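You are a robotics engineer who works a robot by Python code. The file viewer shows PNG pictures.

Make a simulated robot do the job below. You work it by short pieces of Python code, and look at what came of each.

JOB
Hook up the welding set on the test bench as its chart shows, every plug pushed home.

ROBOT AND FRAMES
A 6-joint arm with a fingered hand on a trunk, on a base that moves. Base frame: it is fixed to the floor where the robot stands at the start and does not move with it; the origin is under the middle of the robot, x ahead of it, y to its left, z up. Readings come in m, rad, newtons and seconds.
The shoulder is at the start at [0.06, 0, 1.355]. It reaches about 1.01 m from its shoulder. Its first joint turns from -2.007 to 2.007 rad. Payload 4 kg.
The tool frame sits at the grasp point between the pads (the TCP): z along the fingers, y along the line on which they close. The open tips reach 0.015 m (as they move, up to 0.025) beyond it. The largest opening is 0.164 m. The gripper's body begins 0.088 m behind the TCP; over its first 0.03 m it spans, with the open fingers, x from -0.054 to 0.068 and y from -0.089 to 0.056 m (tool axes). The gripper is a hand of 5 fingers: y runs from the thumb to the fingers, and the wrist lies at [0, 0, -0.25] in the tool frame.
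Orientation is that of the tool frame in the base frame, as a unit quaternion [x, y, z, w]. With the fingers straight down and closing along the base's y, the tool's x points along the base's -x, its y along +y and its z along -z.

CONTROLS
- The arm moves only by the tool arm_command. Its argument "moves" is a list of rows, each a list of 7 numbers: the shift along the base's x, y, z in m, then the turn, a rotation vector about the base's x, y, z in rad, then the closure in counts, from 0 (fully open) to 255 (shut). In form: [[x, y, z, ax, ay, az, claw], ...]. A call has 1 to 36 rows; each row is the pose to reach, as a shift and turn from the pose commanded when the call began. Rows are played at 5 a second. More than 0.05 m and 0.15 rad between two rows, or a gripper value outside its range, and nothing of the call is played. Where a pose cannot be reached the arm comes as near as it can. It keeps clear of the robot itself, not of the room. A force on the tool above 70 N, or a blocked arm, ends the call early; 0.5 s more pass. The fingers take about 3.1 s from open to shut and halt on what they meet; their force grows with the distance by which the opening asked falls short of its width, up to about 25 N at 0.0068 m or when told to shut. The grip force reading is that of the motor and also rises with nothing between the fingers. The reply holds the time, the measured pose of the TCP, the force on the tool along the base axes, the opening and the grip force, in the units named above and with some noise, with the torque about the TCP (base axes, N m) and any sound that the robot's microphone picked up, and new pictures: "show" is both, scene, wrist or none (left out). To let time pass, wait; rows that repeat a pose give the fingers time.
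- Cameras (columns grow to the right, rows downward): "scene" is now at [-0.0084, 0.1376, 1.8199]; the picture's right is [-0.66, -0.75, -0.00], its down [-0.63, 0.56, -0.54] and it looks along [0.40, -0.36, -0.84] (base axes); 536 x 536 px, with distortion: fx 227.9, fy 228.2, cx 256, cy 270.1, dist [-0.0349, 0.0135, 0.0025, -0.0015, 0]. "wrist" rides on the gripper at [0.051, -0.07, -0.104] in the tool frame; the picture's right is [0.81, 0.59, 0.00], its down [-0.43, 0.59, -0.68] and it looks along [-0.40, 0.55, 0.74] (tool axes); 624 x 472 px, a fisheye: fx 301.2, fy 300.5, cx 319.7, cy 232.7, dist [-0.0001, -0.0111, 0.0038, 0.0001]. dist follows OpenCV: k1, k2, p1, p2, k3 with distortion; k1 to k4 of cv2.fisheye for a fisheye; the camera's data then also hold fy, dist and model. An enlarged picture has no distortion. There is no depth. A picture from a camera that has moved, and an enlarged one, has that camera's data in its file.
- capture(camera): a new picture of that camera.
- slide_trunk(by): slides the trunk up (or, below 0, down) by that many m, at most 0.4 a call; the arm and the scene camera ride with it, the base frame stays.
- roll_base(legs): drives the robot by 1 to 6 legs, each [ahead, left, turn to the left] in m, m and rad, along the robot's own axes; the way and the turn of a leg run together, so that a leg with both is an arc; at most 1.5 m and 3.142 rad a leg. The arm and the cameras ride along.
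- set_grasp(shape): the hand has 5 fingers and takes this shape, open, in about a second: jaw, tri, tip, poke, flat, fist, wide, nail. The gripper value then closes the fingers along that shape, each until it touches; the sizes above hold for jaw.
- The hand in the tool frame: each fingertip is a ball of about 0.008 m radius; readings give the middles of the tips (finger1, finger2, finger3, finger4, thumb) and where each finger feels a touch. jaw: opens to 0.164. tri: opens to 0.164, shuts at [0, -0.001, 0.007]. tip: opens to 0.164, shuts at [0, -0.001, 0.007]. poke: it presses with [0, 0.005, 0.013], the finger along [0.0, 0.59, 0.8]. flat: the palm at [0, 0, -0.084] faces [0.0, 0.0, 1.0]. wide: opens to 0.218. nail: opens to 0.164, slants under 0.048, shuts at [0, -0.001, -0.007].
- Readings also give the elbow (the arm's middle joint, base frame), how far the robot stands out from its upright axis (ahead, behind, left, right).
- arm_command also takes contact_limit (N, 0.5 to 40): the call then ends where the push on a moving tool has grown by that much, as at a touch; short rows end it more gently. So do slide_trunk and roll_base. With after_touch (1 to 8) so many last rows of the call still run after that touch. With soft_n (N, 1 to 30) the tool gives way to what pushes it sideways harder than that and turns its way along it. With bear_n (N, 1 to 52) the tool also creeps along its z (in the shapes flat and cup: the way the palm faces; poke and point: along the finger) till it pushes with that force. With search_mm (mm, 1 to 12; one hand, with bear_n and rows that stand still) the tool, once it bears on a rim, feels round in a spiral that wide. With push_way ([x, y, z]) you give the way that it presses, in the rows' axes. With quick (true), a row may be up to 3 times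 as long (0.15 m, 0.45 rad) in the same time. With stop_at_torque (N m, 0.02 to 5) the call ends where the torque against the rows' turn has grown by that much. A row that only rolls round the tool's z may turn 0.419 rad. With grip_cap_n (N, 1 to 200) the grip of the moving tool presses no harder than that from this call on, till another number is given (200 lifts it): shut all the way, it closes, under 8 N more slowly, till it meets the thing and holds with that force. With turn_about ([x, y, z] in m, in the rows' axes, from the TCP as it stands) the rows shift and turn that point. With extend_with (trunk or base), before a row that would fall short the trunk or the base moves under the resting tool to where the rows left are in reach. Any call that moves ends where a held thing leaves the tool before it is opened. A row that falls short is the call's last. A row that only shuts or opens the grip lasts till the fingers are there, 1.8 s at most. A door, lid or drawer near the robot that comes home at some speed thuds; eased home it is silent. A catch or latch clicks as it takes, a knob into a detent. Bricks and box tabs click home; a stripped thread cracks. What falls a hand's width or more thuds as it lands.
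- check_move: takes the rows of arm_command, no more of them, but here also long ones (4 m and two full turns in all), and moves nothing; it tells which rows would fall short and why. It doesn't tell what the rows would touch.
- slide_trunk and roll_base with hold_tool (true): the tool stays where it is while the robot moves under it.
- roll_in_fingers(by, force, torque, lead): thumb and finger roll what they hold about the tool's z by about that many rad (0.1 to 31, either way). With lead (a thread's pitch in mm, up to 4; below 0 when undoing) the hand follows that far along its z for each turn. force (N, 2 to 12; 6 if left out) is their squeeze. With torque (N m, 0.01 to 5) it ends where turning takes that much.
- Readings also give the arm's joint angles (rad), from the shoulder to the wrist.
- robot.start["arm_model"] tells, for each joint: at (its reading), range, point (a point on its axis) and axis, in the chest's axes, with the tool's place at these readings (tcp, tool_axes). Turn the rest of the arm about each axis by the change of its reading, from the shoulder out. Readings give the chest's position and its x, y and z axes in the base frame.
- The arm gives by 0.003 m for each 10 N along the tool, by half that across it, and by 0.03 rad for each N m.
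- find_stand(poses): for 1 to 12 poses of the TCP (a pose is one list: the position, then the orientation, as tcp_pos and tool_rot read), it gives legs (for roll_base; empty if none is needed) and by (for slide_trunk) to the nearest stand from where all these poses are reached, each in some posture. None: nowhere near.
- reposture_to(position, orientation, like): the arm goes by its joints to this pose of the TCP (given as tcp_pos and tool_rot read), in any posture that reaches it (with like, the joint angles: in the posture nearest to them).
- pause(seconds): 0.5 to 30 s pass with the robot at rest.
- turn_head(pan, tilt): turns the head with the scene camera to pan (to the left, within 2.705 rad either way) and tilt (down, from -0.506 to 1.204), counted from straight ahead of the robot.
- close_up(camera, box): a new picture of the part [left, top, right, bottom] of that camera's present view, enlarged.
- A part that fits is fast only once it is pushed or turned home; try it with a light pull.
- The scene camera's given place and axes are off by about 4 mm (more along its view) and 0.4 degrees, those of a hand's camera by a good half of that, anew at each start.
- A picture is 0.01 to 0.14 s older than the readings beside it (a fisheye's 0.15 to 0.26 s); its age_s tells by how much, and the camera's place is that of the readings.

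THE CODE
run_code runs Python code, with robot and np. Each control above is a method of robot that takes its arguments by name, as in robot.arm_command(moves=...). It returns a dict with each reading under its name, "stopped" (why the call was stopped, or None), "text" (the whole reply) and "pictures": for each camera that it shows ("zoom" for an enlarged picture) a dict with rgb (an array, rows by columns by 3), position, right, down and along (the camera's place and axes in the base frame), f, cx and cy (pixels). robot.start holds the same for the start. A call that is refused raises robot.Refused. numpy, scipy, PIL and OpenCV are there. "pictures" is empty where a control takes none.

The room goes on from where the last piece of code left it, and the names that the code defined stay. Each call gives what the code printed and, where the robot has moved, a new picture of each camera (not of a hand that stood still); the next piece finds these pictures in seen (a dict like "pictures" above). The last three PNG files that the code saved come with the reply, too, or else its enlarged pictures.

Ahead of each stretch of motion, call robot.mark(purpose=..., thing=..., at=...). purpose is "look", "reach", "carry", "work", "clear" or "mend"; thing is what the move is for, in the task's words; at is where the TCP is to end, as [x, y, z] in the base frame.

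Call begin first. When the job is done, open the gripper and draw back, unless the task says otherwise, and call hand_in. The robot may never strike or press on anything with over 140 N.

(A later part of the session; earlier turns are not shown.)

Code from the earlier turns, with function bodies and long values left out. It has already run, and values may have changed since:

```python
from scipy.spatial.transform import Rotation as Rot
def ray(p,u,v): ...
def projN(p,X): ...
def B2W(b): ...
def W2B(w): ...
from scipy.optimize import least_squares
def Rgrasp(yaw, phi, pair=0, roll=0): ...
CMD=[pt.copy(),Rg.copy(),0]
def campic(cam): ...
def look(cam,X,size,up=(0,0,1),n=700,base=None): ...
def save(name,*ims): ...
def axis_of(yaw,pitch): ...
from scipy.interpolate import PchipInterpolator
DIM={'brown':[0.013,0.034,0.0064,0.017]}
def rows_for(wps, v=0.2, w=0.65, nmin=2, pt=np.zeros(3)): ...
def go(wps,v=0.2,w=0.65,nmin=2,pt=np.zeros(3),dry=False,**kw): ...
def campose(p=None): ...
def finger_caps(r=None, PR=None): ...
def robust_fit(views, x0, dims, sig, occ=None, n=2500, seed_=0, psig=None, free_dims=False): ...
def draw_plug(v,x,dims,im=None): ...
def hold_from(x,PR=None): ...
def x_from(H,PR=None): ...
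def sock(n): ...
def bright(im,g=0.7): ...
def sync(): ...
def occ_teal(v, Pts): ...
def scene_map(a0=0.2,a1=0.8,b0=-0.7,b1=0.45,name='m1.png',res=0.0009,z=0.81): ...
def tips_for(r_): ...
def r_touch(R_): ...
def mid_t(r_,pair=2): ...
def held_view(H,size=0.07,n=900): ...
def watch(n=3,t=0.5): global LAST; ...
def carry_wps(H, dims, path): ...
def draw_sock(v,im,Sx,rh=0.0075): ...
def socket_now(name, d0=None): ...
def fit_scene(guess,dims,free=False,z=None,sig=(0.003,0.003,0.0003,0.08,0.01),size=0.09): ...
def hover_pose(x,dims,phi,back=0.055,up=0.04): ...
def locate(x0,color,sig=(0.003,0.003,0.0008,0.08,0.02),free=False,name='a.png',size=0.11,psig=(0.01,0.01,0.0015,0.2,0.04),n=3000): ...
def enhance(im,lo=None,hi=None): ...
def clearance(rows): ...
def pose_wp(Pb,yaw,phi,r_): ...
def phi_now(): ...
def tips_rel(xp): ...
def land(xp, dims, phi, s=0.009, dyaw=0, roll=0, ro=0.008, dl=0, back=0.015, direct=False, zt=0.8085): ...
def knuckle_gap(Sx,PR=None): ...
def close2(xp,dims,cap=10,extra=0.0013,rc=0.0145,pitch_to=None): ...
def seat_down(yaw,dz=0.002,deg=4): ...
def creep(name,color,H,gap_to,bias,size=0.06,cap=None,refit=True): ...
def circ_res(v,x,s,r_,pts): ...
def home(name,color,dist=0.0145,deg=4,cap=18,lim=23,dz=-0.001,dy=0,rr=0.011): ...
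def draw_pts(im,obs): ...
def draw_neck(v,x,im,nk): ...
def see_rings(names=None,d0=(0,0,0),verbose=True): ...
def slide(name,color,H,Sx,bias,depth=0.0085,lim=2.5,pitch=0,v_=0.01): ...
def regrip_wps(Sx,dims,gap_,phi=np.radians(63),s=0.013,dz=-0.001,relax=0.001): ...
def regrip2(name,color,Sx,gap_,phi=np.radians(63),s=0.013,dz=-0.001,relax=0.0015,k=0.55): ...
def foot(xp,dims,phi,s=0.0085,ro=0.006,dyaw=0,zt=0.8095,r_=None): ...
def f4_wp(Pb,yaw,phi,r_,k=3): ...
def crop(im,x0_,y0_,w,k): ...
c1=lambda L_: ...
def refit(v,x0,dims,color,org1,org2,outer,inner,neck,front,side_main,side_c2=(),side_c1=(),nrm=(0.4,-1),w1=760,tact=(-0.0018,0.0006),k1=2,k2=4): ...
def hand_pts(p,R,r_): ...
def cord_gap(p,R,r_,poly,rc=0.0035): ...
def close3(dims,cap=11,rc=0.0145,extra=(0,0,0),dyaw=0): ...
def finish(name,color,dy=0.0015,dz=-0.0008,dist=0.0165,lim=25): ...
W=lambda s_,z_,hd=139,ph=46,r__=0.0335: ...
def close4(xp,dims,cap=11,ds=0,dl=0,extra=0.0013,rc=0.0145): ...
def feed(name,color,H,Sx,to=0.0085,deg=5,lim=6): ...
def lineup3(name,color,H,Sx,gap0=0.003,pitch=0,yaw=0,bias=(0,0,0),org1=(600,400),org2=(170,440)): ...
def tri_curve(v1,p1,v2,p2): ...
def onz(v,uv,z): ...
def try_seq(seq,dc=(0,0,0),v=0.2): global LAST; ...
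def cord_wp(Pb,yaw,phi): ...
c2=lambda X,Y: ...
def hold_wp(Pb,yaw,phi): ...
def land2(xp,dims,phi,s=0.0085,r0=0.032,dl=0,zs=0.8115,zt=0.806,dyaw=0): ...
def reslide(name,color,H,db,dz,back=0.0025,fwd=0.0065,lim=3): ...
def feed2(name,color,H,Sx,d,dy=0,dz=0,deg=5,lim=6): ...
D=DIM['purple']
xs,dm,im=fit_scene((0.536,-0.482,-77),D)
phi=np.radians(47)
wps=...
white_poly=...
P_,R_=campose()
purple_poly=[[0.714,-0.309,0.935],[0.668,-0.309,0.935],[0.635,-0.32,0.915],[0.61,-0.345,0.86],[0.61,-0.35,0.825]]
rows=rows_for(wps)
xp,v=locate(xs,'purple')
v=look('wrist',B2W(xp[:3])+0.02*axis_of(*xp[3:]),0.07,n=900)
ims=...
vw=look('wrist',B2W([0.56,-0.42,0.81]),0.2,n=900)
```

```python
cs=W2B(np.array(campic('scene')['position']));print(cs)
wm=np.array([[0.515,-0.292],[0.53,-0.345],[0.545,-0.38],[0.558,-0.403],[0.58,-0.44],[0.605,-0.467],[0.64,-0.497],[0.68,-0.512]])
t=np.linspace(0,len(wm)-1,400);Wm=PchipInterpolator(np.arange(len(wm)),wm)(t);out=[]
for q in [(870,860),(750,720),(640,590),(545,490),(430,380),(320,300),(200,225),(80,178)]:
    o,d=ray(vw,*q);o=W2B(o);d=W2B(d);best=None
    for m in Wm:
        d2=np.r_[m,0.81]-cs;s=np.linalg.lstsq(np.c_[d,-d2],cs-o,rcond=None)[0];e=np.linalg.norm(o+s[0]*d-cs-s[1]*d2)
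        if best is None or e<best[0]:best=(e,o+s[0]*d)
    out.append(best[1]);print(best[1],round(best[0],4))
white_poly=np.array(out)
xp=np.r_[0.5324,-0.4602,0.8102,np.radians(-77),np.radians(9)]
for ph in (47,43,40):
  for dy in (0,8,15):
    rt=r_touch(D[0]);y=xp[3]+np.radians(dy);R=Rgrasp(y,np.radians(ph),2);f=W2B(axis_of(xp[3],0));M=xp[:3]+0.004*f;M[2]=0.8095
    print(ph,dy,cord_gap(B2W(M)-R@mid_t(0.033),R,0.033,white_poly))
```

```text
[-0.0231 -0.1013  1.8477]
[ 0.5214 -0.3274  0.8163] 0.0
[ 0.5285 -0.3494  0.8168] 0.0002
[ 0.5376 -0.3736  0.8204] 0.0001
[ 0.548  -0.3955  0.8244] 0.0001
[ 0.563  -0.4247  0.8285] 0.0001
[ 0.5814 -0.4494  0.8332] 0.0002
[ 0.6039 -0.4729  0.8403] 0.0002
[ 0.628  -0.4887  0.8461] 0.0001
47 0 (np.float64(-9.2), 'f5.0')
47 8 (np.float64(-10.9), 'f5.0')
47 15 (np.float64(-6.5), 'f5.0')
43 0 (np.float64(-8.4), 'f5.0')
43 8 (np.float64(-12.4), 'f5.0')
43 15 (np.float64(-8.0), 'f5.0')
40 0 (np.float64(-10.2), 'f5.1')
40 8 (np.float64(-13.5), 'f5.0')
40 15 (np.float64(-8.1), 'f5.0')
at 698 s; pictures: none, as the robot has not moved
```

```python
ld=land(xp,D,phi,s=0.0085,ro=0.009,zt=0.8075)
watch(1)
xq,v=locate(xp,'purple',sig=(0.003,0.003,0.001,0.1,0.08),psig=(0.01,0.01,0.002,0.3,0.2),size=0.09);tips_rel(xq)
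```

```text
STOPPED stopped in row 4: the force on the tool changed by as much as was asked; the commanded pose now lies on the row's line, as far along as the tool got
tips (s,l,z) [[3.6, -24.6, 810.5], [2.7, 18.4, 810.9]] r [35.8 35.  36.  35.7 35.8] F [0.6, -0.4, 1.0] touch z []
w 0.0573 ff 0.0 F [0.18, -0.14, 1.74] r [35.8 35.  36.  35.8 35.8] z [6.2 6.8 6.7 6.8 6. ] ang4 198 touch []
n 49 med err mm 0.03
purple [ 0.5374 -0.4583  0.8133] [-72.4217   2.9843] [0.0093 0.034  0.005  0.0115]
tips (s,l,z) [[1.5, -29.4, 810.1], [4.5, 12.7, 811.0]] r [35.8 35.  36.  35.8 35.8] F [0.5, 0.3, 1.5] touch z []
at 701 s; pictures: scene, wrist, a.png
```

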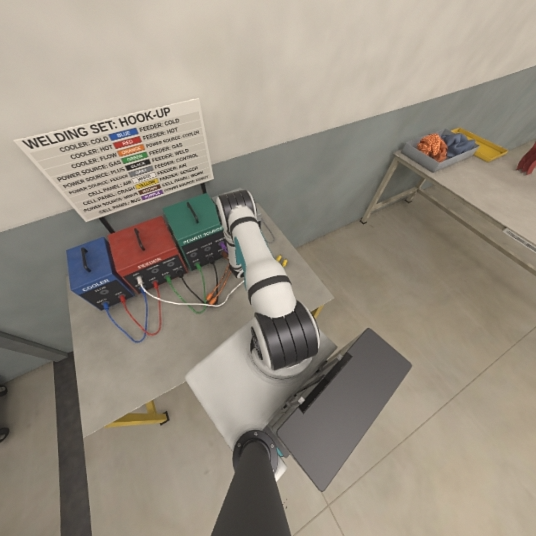

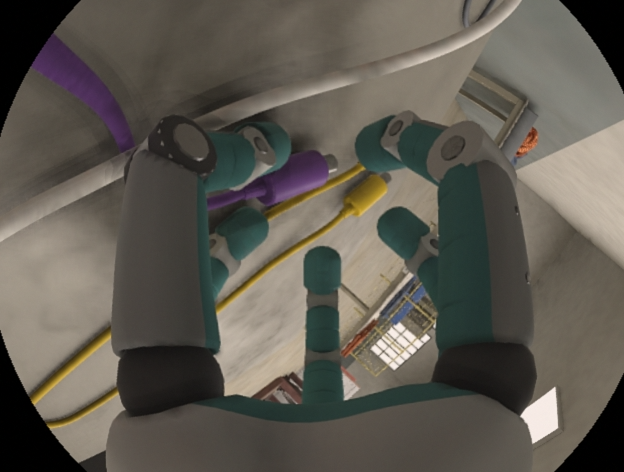

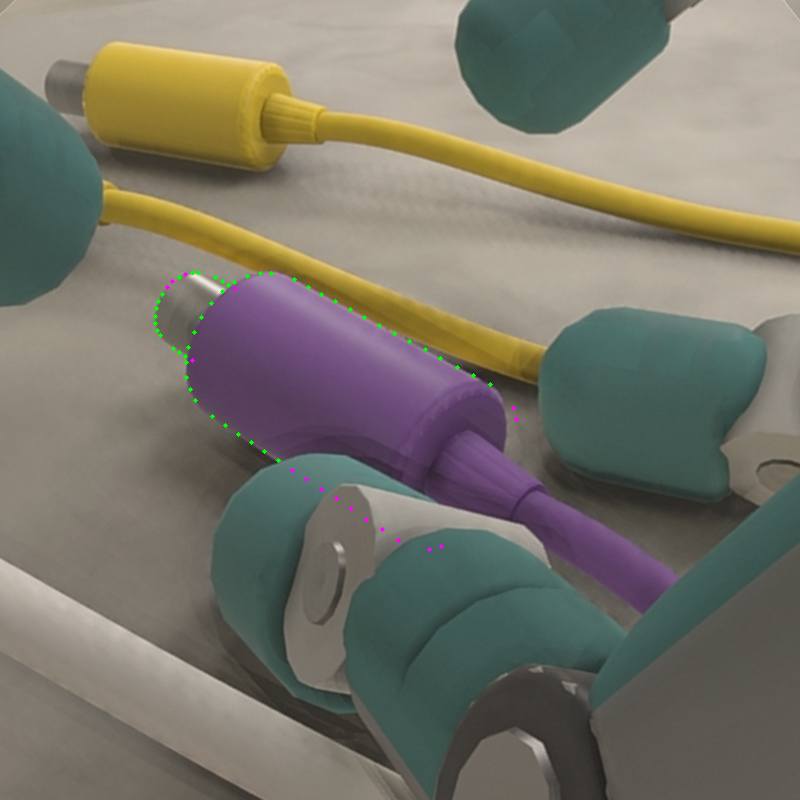

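```python
xq,v=locate(np.r_[0.534,-0.4615,0.8098,np.radians(-74),0.05],'purple',sig=(0.002,0.002,0.0003,0.08,0.06),psig=(0.01,0.01,0.0003,0.3,0.2),size=0.09);tips_rel(xq)
P_,R_=campose();caps=finger_caps()
for k in (9,10,11,12,13,14):print(k,W2B(P_+R_@caps[k][0]),W2B(P_+R_@caps[k][1]),caps[k][2])
vw=look('wrist',B2W([0.56,-0.405,0.81]),0.1,n=900);save('b.png',enhance(vw['rgb']))
for r_ in (0.036,0.028,0.02):
    for ph in (47,43,40):
        R=Rgrasp(0,np.radians(ph),2);c=finger_caps(tips_for(r_));pip=W2B(R@(c[13][0]-mid_t(r_)));dip=W2B(R@(c[14][0]-mid_t(r_)));print(r_,ph,(1000*pip).round(1),(1000*dip).round(1),c[13][2])
```

```text
n 53 med err mm 0.07
purple [ 0.5347 -0.4641  0.8102] [-70.7027   3.4299] [0.0093 0.034  0.005  0.0115]
tips (s,l,z) [[-4.0, -25.0, 810.1], [0.3, 17.0, 811.0]] r [35.8 35.  36.  35.8 35.8] F [0.5, 0.3, 1.5] touch z []
9 [ 0.4866 -0.3964  0.8694] [ 0.4804 -0.4243  0.8216] 0.0125
10 [ 0.4804 -0.4243  0.8216] [ 0.4996 -0.4558  0.8106] 0.012
11 [ 0.4996 -0.4558  0.8106] [ 0.5098 -0.4686  0.8101] 0.0115
12 [ 0.5393 -0.3842  0.8696] [ 0.5576 -0.4066  0.8219] 0.0125
13 [ 0.5576 -0.4066  0.8219] [ 0.5544 -0.4427  0.8116] 0.012
14 [ 0.5544 -0.4427  0.8116] [ 0.5508 -0.4588  0.811 ] 0.0115
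0.036 47 [-50.   39.7  11.7] [-14.8  28.2   0.6] 0.012
0.036 43 [-49.   39.7  15.2] [-14.8  28.2   1.6] 0.012
0.036 40 [-48.2  39.7  17.7] [-14.7  28.2   2.4] 0.012
0.028 47 [-51.2  37.3   8.5] [-14.9  24.   -0.4] 0.012
0.028 43 [-50.5  37.3  12. ] [-14.8  24.    0.7] 0.012
0.028 40 [-49.8  37.3  14.7] [-14.8  24.    1.5] 0.012
0.02 47 [-52.4  34.9   5.3] [-14.9  19.8  -1.3] 0.012
0.02 43 [-51.9  34.9   9. ] [-14.9  19.8  -0.3] 0.012
0.02 40 [-51.3  34.9  11.7] [-14.9  19.8   0.5] 0.012
at 701 s; pictures: a.png, b.png
```

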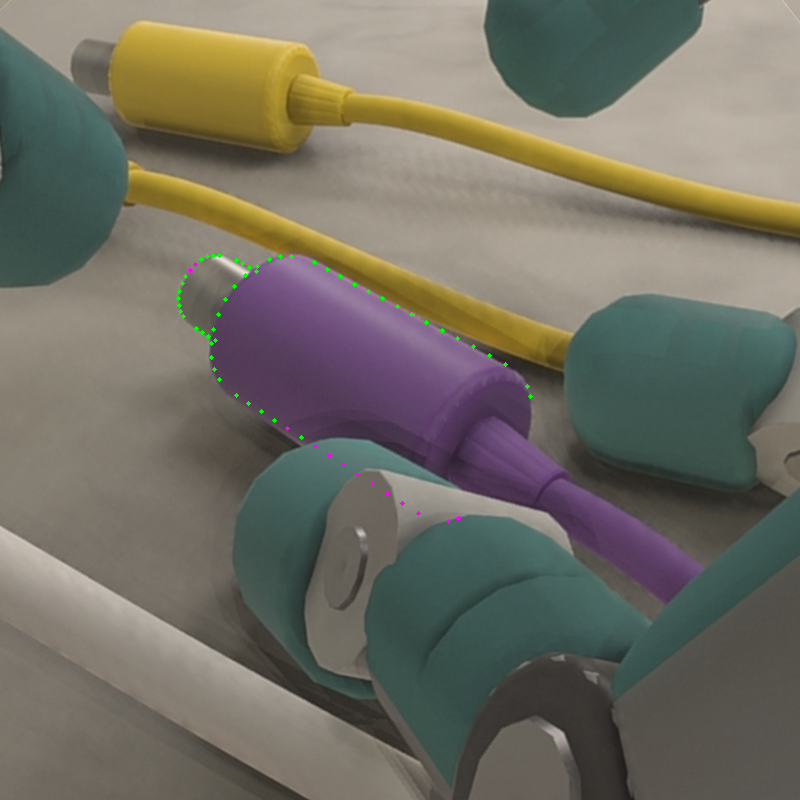

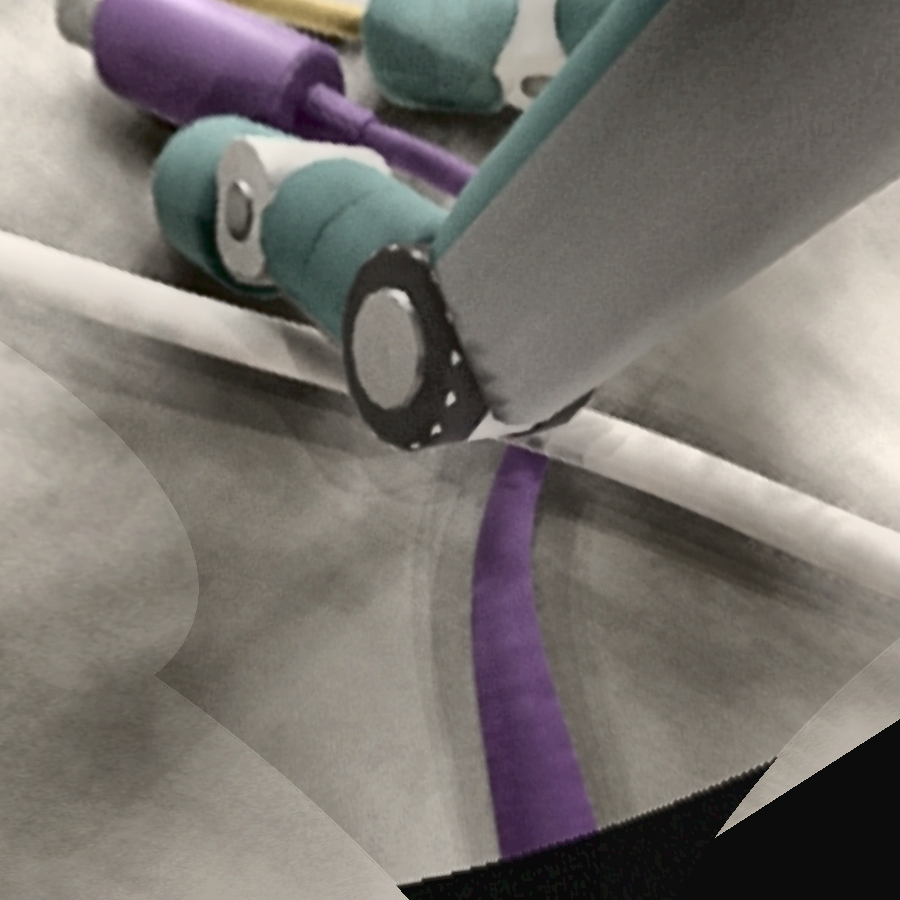

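```python
xp=xq.copy();xp[2]=0.8098;phi=np.radians(41.5)
land2(xp,D,phi,s=0.009,r0=0.033,zs=0.8125)
xq,v=locate(xp,'purple',sig=(0.002,0.002,0.0003,0.08,0.06),psig=(0.01,0.01,0.0003,0.3,0.2),size=0.09);tips_rel(xq)
```

```text
STOPPED stopped in row 4: the force on the tool changed by as much as was asked; the commanded pose now lies on the row's line, as far along as the tool got
tips (s,l,z) [[4.2, -19.9, 808.8], [4.4, 18.7, 809.4]] r [34.3 32.9 33.1 33.6 32.8] F [0.1, -0.1, 1.8] touch z [None, None, None, None, np.float64(798.7)]
n 50 med err mm 0.08
purple [ 0.5368 -0.4612  0.8099] [-72.1556   4.2538] [0.0093 0.034  0.005  0.0115]
tips (s,l,z) [[6.9, -22.7, 808.8], [6.1, 15.9, 809.4]] r [34.3 32.9 33.1 33.6 32.8] F [0.1, -0.1, 1.8] touch z [None, None, None, None, np.float64(798.7)]
at 703 s; pictures: scene, wrist, a.png
```

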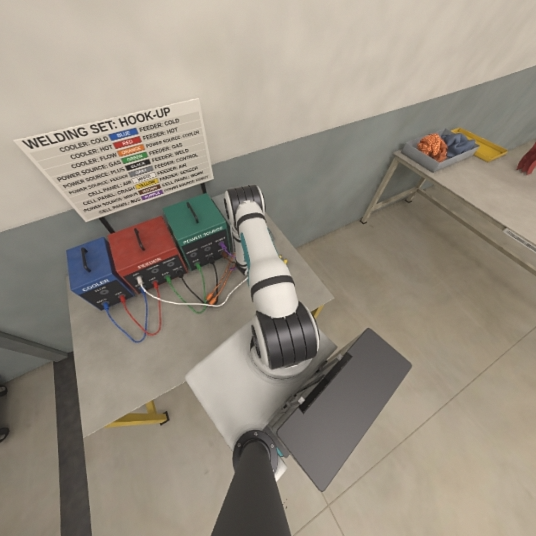

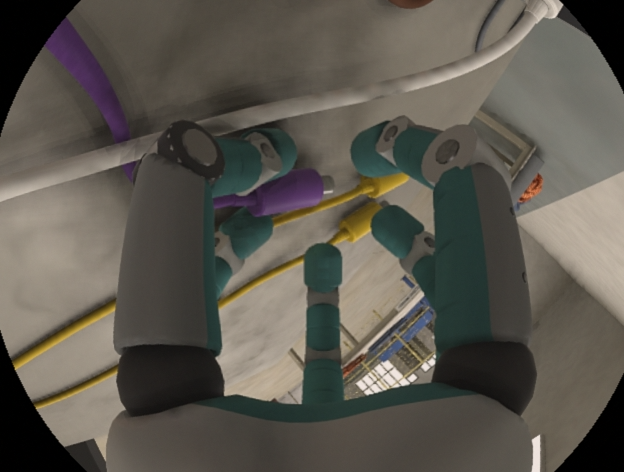

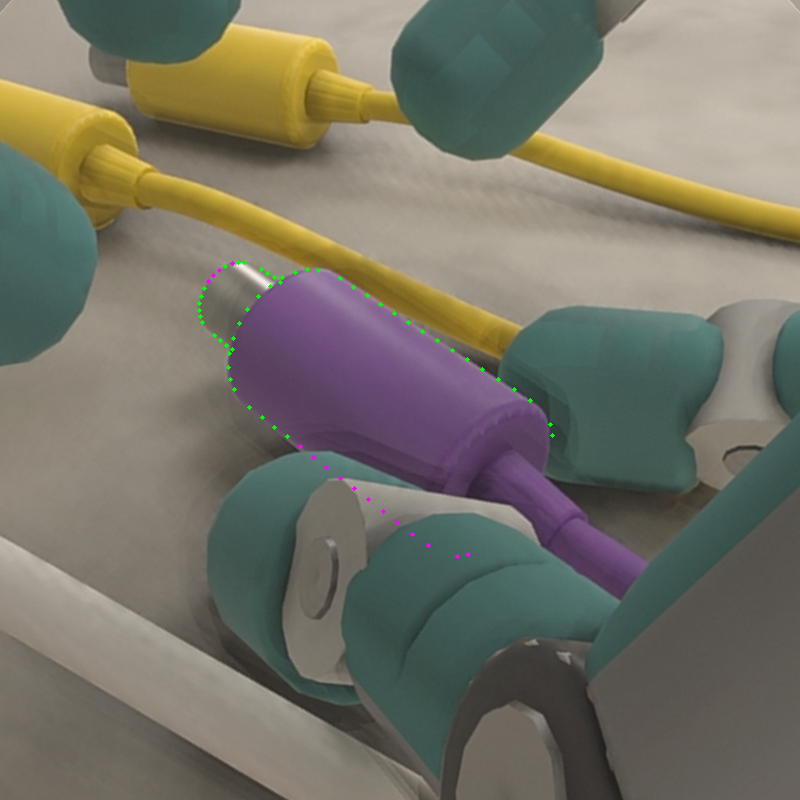

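```python
xp=xq.copy();close4(xp,D,cap=11,ds=-0.001,dl=0.001,extra=0.001)
H=hold_from(np.r_[xp[:3]+0.003*W2B(axis_of(xp[3],0))+[0,0,0.001],xp[3]+0.12,0]);v,x0=held_view(H,size=0.06,n=1000);E=enhance(v['rgb']);save('b.png',crop(E,600,400,380,2),crop(E,200,440,190,4));save('c.png',draw_plug(v,x0,D,E))
```

```text
w 0.0299 ff 11.2 F [0.02, 0.51, 3.25] r [ 9.6  8.4 10.3 19.3 23.1] z [3.2 2.  3.1 3.1 5.2] ang4 184 touch [1, 0, 1, 1, 1]
tips (s,l,z) [[14.5, -16.8, 815.5], [10.6, 11.6, 809.9]] r [ 9.6  8.4 10.3 19.3 23.1] F [0.5, 0.6, 3.4] touch z [np.float64(819.2), None, np.float64(820.2), np.float64(813.9), np.float64(810.5)]
at 706 s; pictures: scene, wrist, b.png, c.png
```

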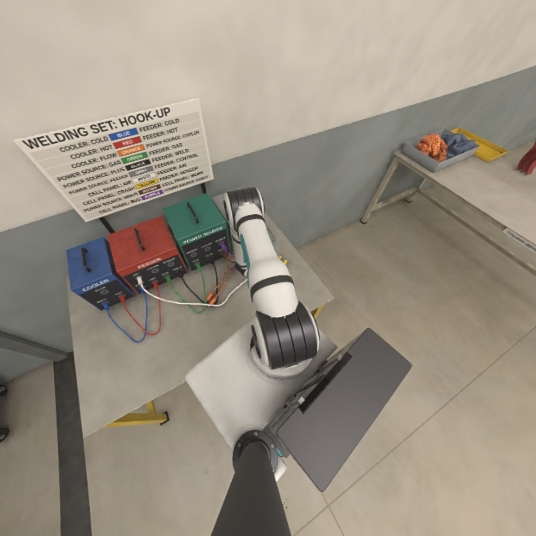

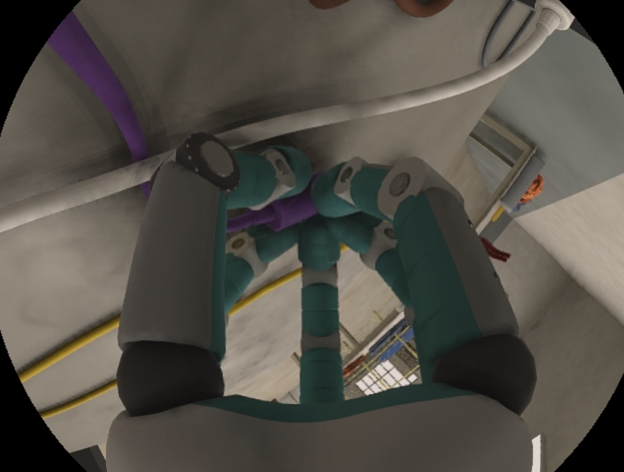

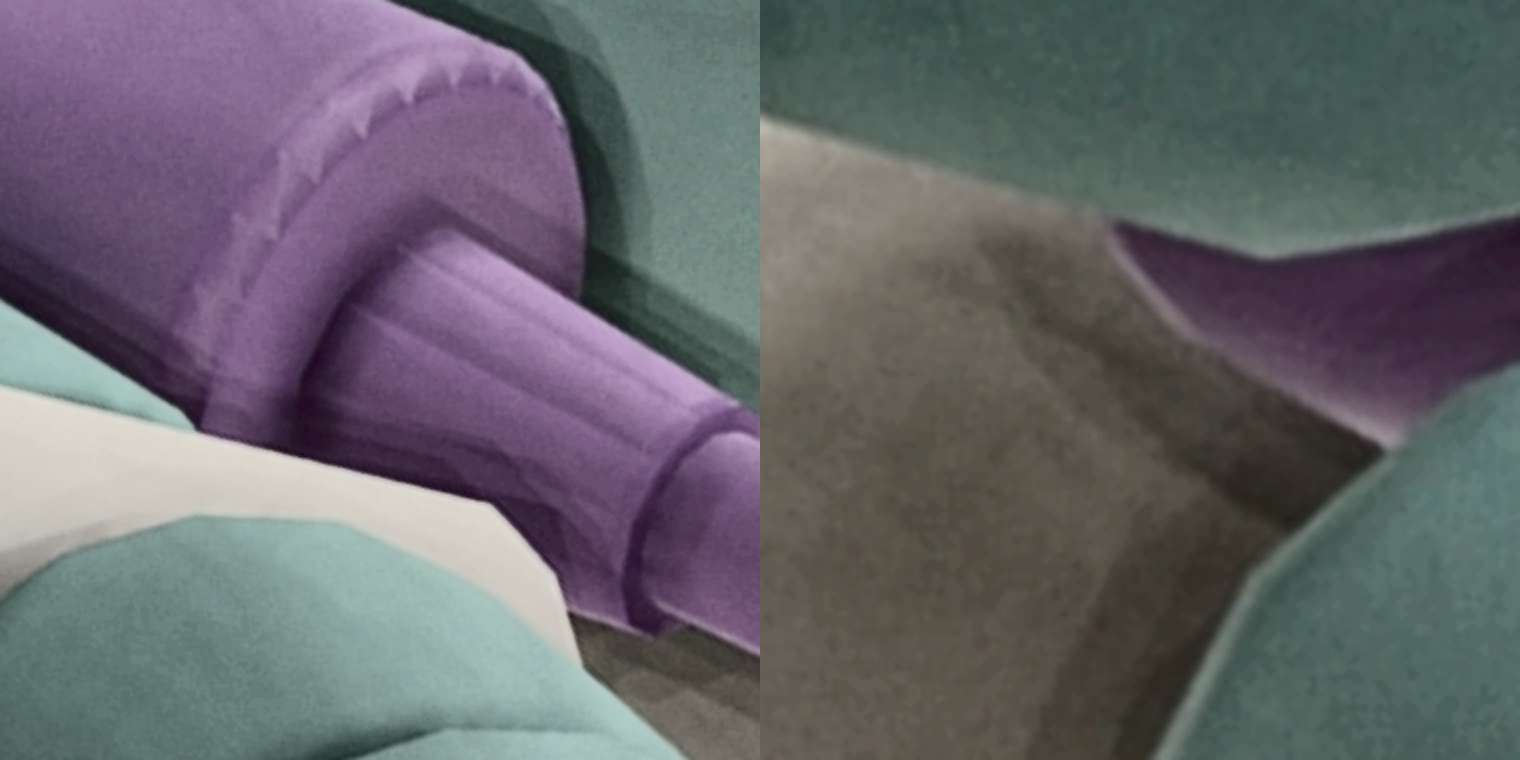

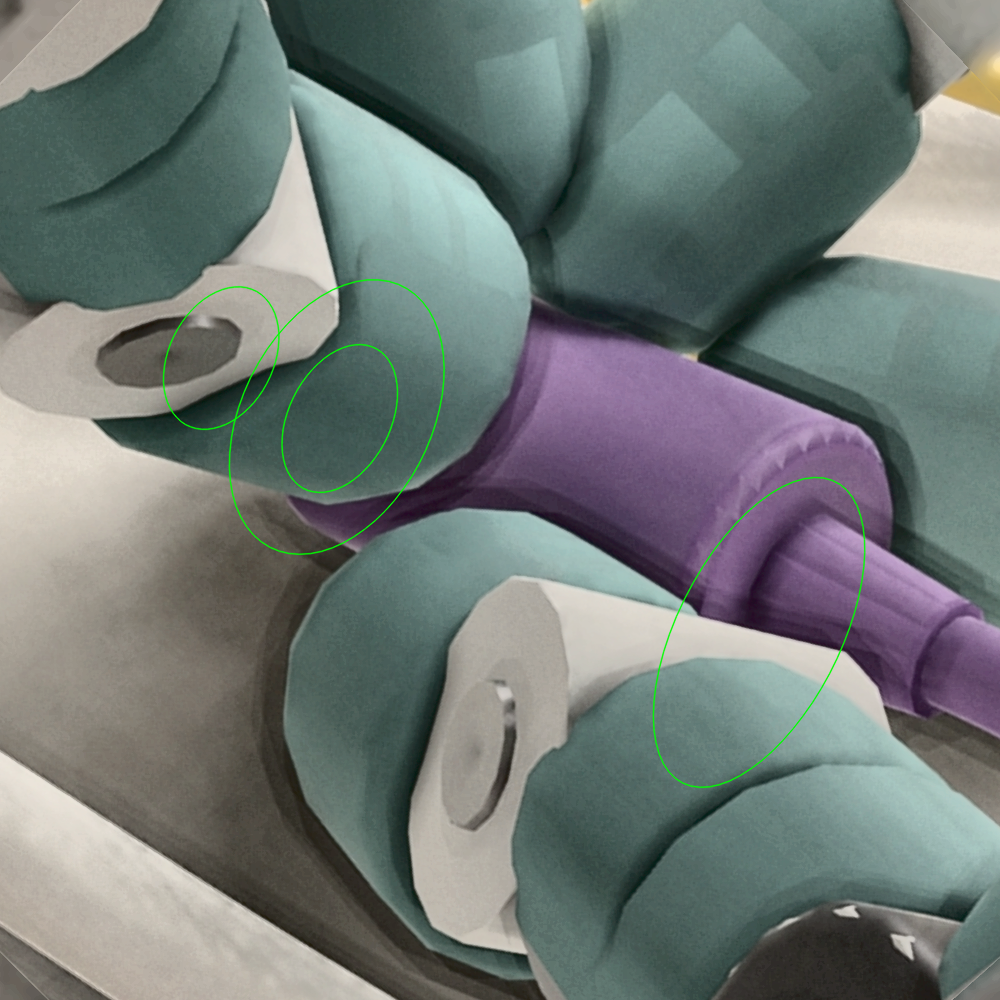

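```python
Sx=sock('c_bus')+[-0.002,0.003,0.0015]
x,H=refit(v,x0,D,'purple',(600,400),(200,440),outer=[(175,330),(205,255),(245,190),(295,125),(350,80),(410,52)],inner=[(202,425),(215,350),(245,275),(285,205),(335,150),(390,105),(450,82),(520,90),(572,145),(585,230)],neck=[],front=[(1105,225),(1140,280),(1185,338)],side_main=[(710,360),(750,376),(790,398),(830,413)],side_c2=[(1260,380),(1330,415),(1385,445)],tact=(-0.0018,0.001))
```

```text
rms 1.25 sd [0.0005 0.0009 0.0005 0.0111 0.0071]
plug [ 0.5366 -0.4624  0.8149] [-67.0364  -3.462 ] tips s [22.4 26.7 22.1 11.8 10.7] radial [12.2 17.3 17.7 17.4 12. ] phi_eff 45
tips (s,l,u) [[22.4, 6.3, 10.4], [26.7, -3.4, 17.0], [22.1, -13.5, 11.5], [11.8, -17.3, 1.4], [10.7, 11.2, -4.3]]
touch (s,l,u) [[25.4, 2.4, 5.9], None, [24.1, -10.3, 6.9], [12.2, -13.1, -0.2], [10.9, 5.2, -3.7]]
tip-S [-0.1606 -0.0096 -0.1244]
at 706 s; pictures: a.png
```

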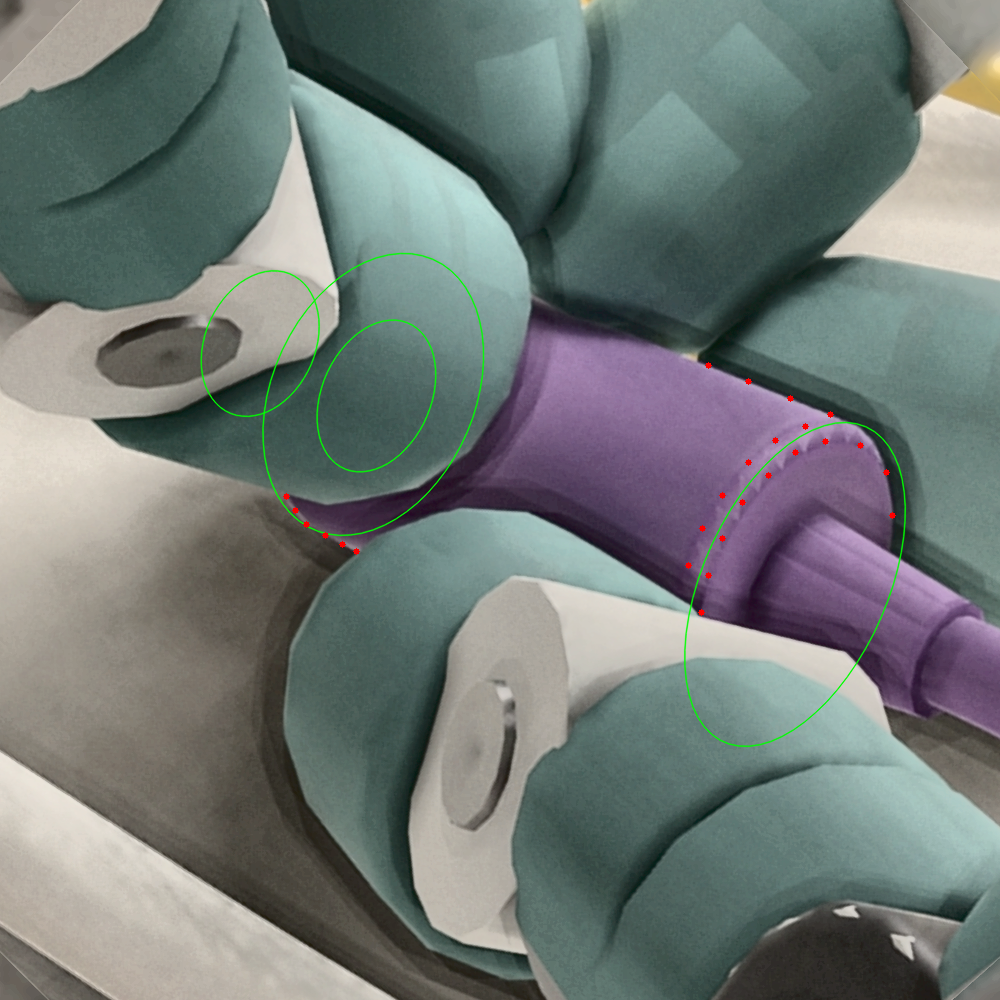

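```python
S0=sock('c_bus')+[-0.002,0.003,0.0015]
robot.mark(purpose='carry',thing='purple plug to CELL PANEL BUS',at=[float(t) for t in B2W(S0+[-0.05,0,0])])
sync();xn=x_from(H)
wps=carry_wps(H,D,[(xn[:3]+[0.0,0.0,0.02],-66,-2),([0.545,-0.462,0.865],-55,0),([0.568,-0.47,0.905],-35,0)])
rest=carry_wps(H,D,[([0.615,-0.49,0.932],-6,0),(S0+[-0.0455-0.014,0,0],0,0)])
print(try_seq(wps+rest));rows=rows_for(wps+rest);print(clearance(rows).min(0))
r=go(wps,v=0.07,w=0.35,pt=H[0],quiet=True);watch(1)
v,x0=held_view(H,size=0.06,n=1000);E=enhance(v['rgb']);save('c.png',draw_plug(v,x0,D,E))
```

```text
(np.float64(9.703750722515477e-06), array([1.18, 1.33, 0.62, 1.79, 0.66, 2.08]), np.float64(0.52), array([ 0.77,  1.13,  1.69, -0.73, -0.52,  0.92]))
[0.0143 0.0083]
w 0.0266 ff 8.0 F [0.24, -0.21, -0.02] r [ 9.6  9.5  9.6 20.4 23.3] z [3.2 2.3 2.7 3.5 6.1] ang4 184 touch [0, 0, 0, 1, 1]
at 709 s; pictures: scene, wrist, c.png
```

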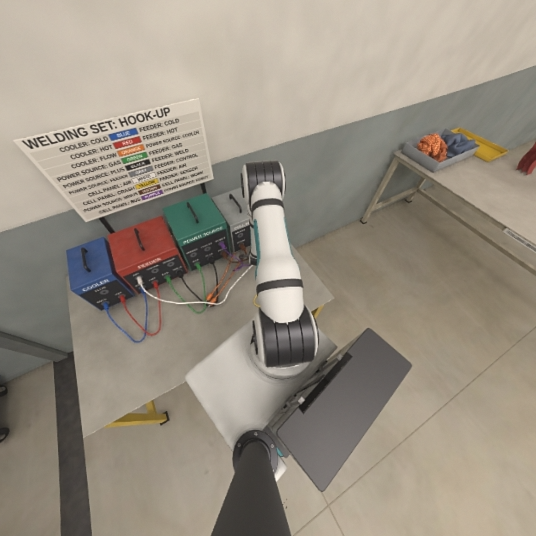

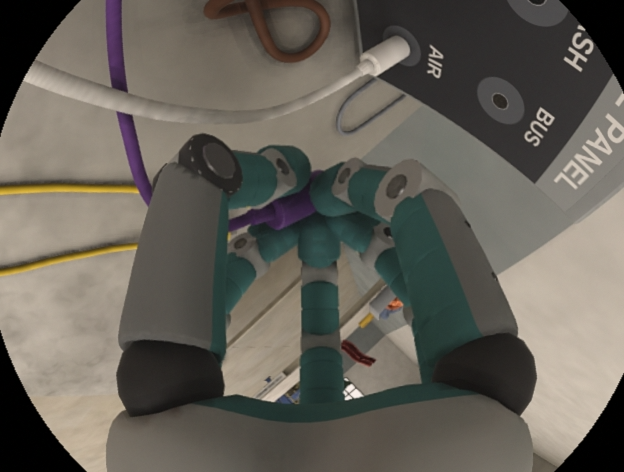

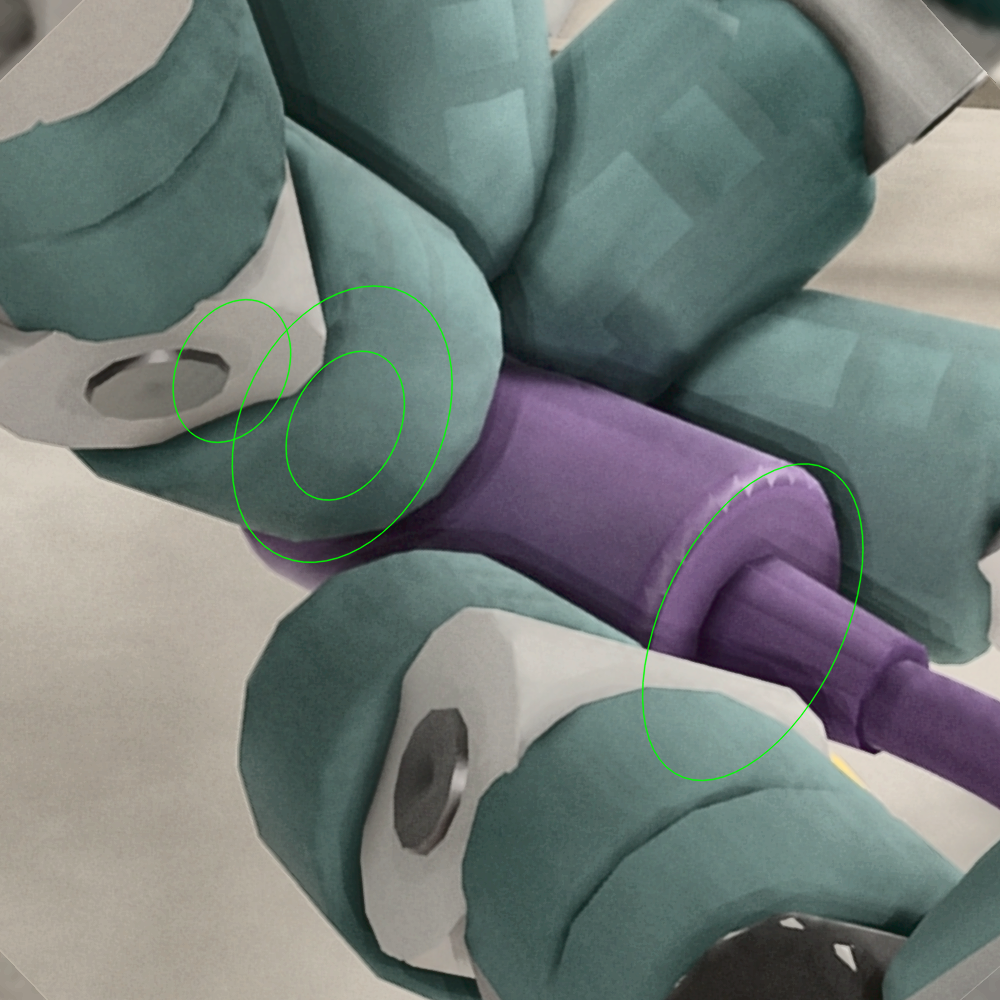

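```python
sync();rest=carry_wps(H,D,[([0.59,-0.48,0.926],-20,0),([0.625,-0.492,0.936],-3,0),(S0+[-0.0455-0.014,0,0],0,0)])
r=go(rest,v=0.07,w=0.35,pt=H[0],quiet=True);watch(1)
Sx=socket_now('c_bus',np.array([-0.002,0.003,0.0015]));print(Sx-sock('c_bus'));dS=Sx-sock('c_bus')
v,x0=held_view(H,size=0.06,n=1000);E=enhance(v['rgb']);save('b.png',crop(E,600,400,380,2),crop(E,200,460,190,4));save('c.png',draw_sock(v,draw_plug(v,x0,D,E),Sx,D[2]+0.0008))
```

```text
w 0.0267 ff 7.6 F [-0.33, 1.06, -0.25] r [ 8.8  8.8  9.6 20.4 23.3] z [3.2 3.2 2.7 3.5 6.1] ang4 184 touch [0, 0, 0, 1, 1]
rings shift [-0.0015  0.0048  0.0012] {'c_air': (58, 0.41), 'c_crash': (72, 0.14)}
own ring [-0.0017  0.0049  0.0011] [(31, 0.04)]
[-0.0017  0.0049  0.0011]
at 712 s; pictures: scene, wrist, b.png, c.png
```

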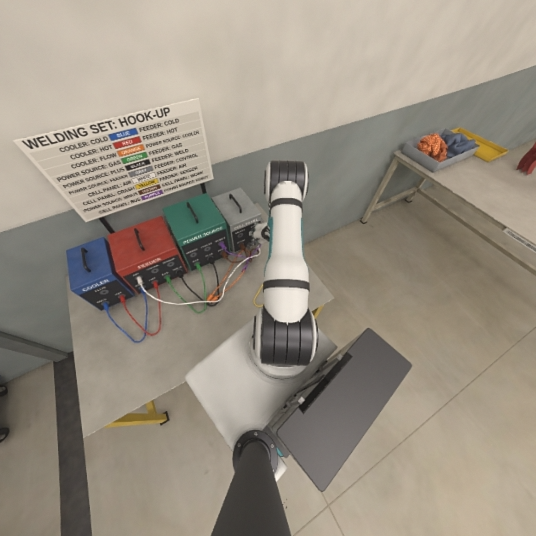

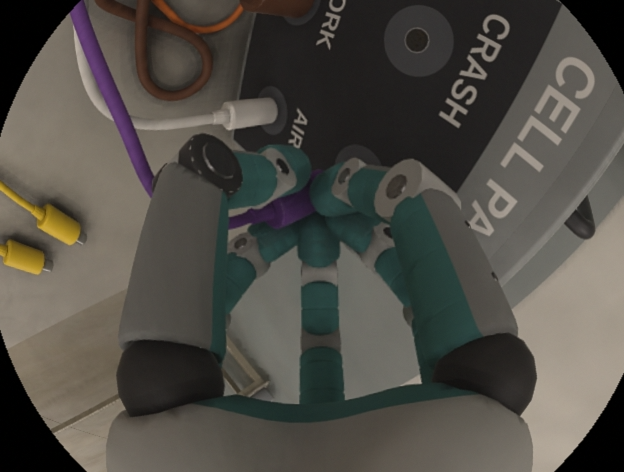

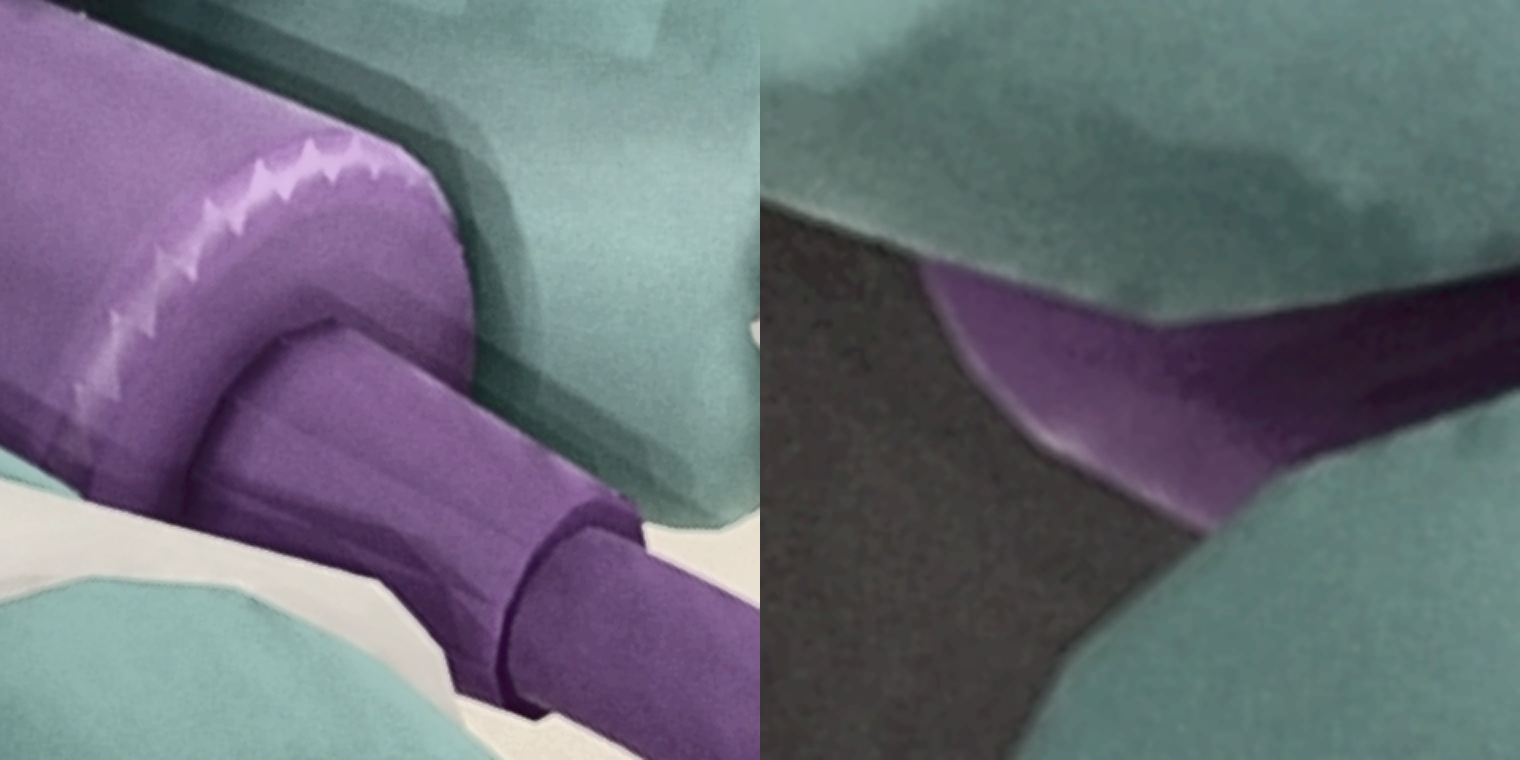

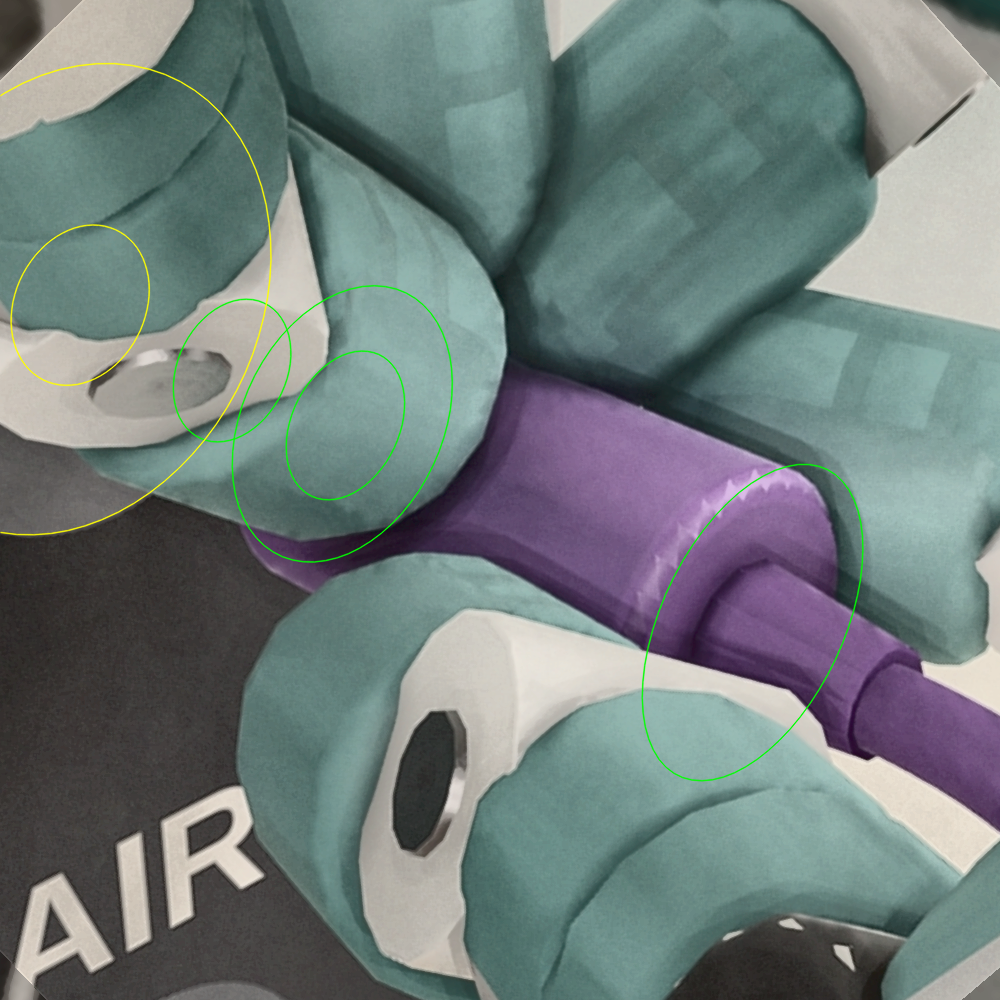

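```python
x,H=refit(v,x0,D,'purple',(600,400),(200,460),outer=[(58,395),(85,315),(128,248),(178,190),(235,152),(300,128)],inner=[(88,490),(105,410),(135,337),(180,275),(235,222),(290,188),(350,170),(410,180),(455,240),(472,330)],neck=[],front=[(922,270),(945,330),(975,380),(1040,445)],side_main=[(655,408),(690,423),(730,440),(775,461)],side_c2=[(1100,478),(1150,505),(1200,530)],tact=(-0.0018,0.001));print(phi_now(),knuckle_gap(Sx))
def neck_fit(v,x,pts):
    t=np.linspace(0,2*np.pi,721);f=axis_of(x[3],x[4]);e1=np.cross(f,[0,0,1]);e1/=np.linalg.norm(e1);e2=np.cross(f,e1)
    def res(z):
        uv=np.stack(projN(v,B2W(x[:3])+z[0]*f+z[1]*(np.cos(t)[:,None]*e1+np.sin(t)[:,None]*e2)),-1);return [np.linalg.norm(uv-p,axis=1).min() for p in pts]
    s=least_squares(res,[-0.0103,0.0032],x_scale=1e-3,diff_step=1e-2);print(s.x,np.round(s.fun,1));return s.x
nk=neck_fit(v,x,[(600+a/2,400+b/2) for a,b in[(497,700),(497,640),(515,585),(545,535),(585,503),(625,498),(643,520),(540,718)]])
```

```text
rms 0.80 sd [0.0007 0.0008 0.0005 0.0105 0.0056]
plug [ 0.657  -0.4947  0.9345] [-0.608  -2.0408] tips s [21.  26.4 20.4 10.9 10.6] radial [12.6 18.4 18.1 18.6 11.8] phi_eff 47
tips (s,l,u) [[21.0, 5.4, 11.3], [26.4, -4.7, 17.7], [20.4, -12.9, 12.6], [10.9, -18.5, 1.6], [10.6, 10.9, -4.5]]
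touch (s,l,u) [None, None, None, [11.9, -13.1, 0.6], [9.3, 4.6, -2.6]]
tip-S [-0.0128 -0.0024 -0.0032]
44.8790232497027 [25.3 12.9 26.  36.  36.2]
[-0.0102  0.0031] [9.6 2.4 1.  3.2 7.  7.8 3.7 7.2]
at 712 s; pictures: a.png
```

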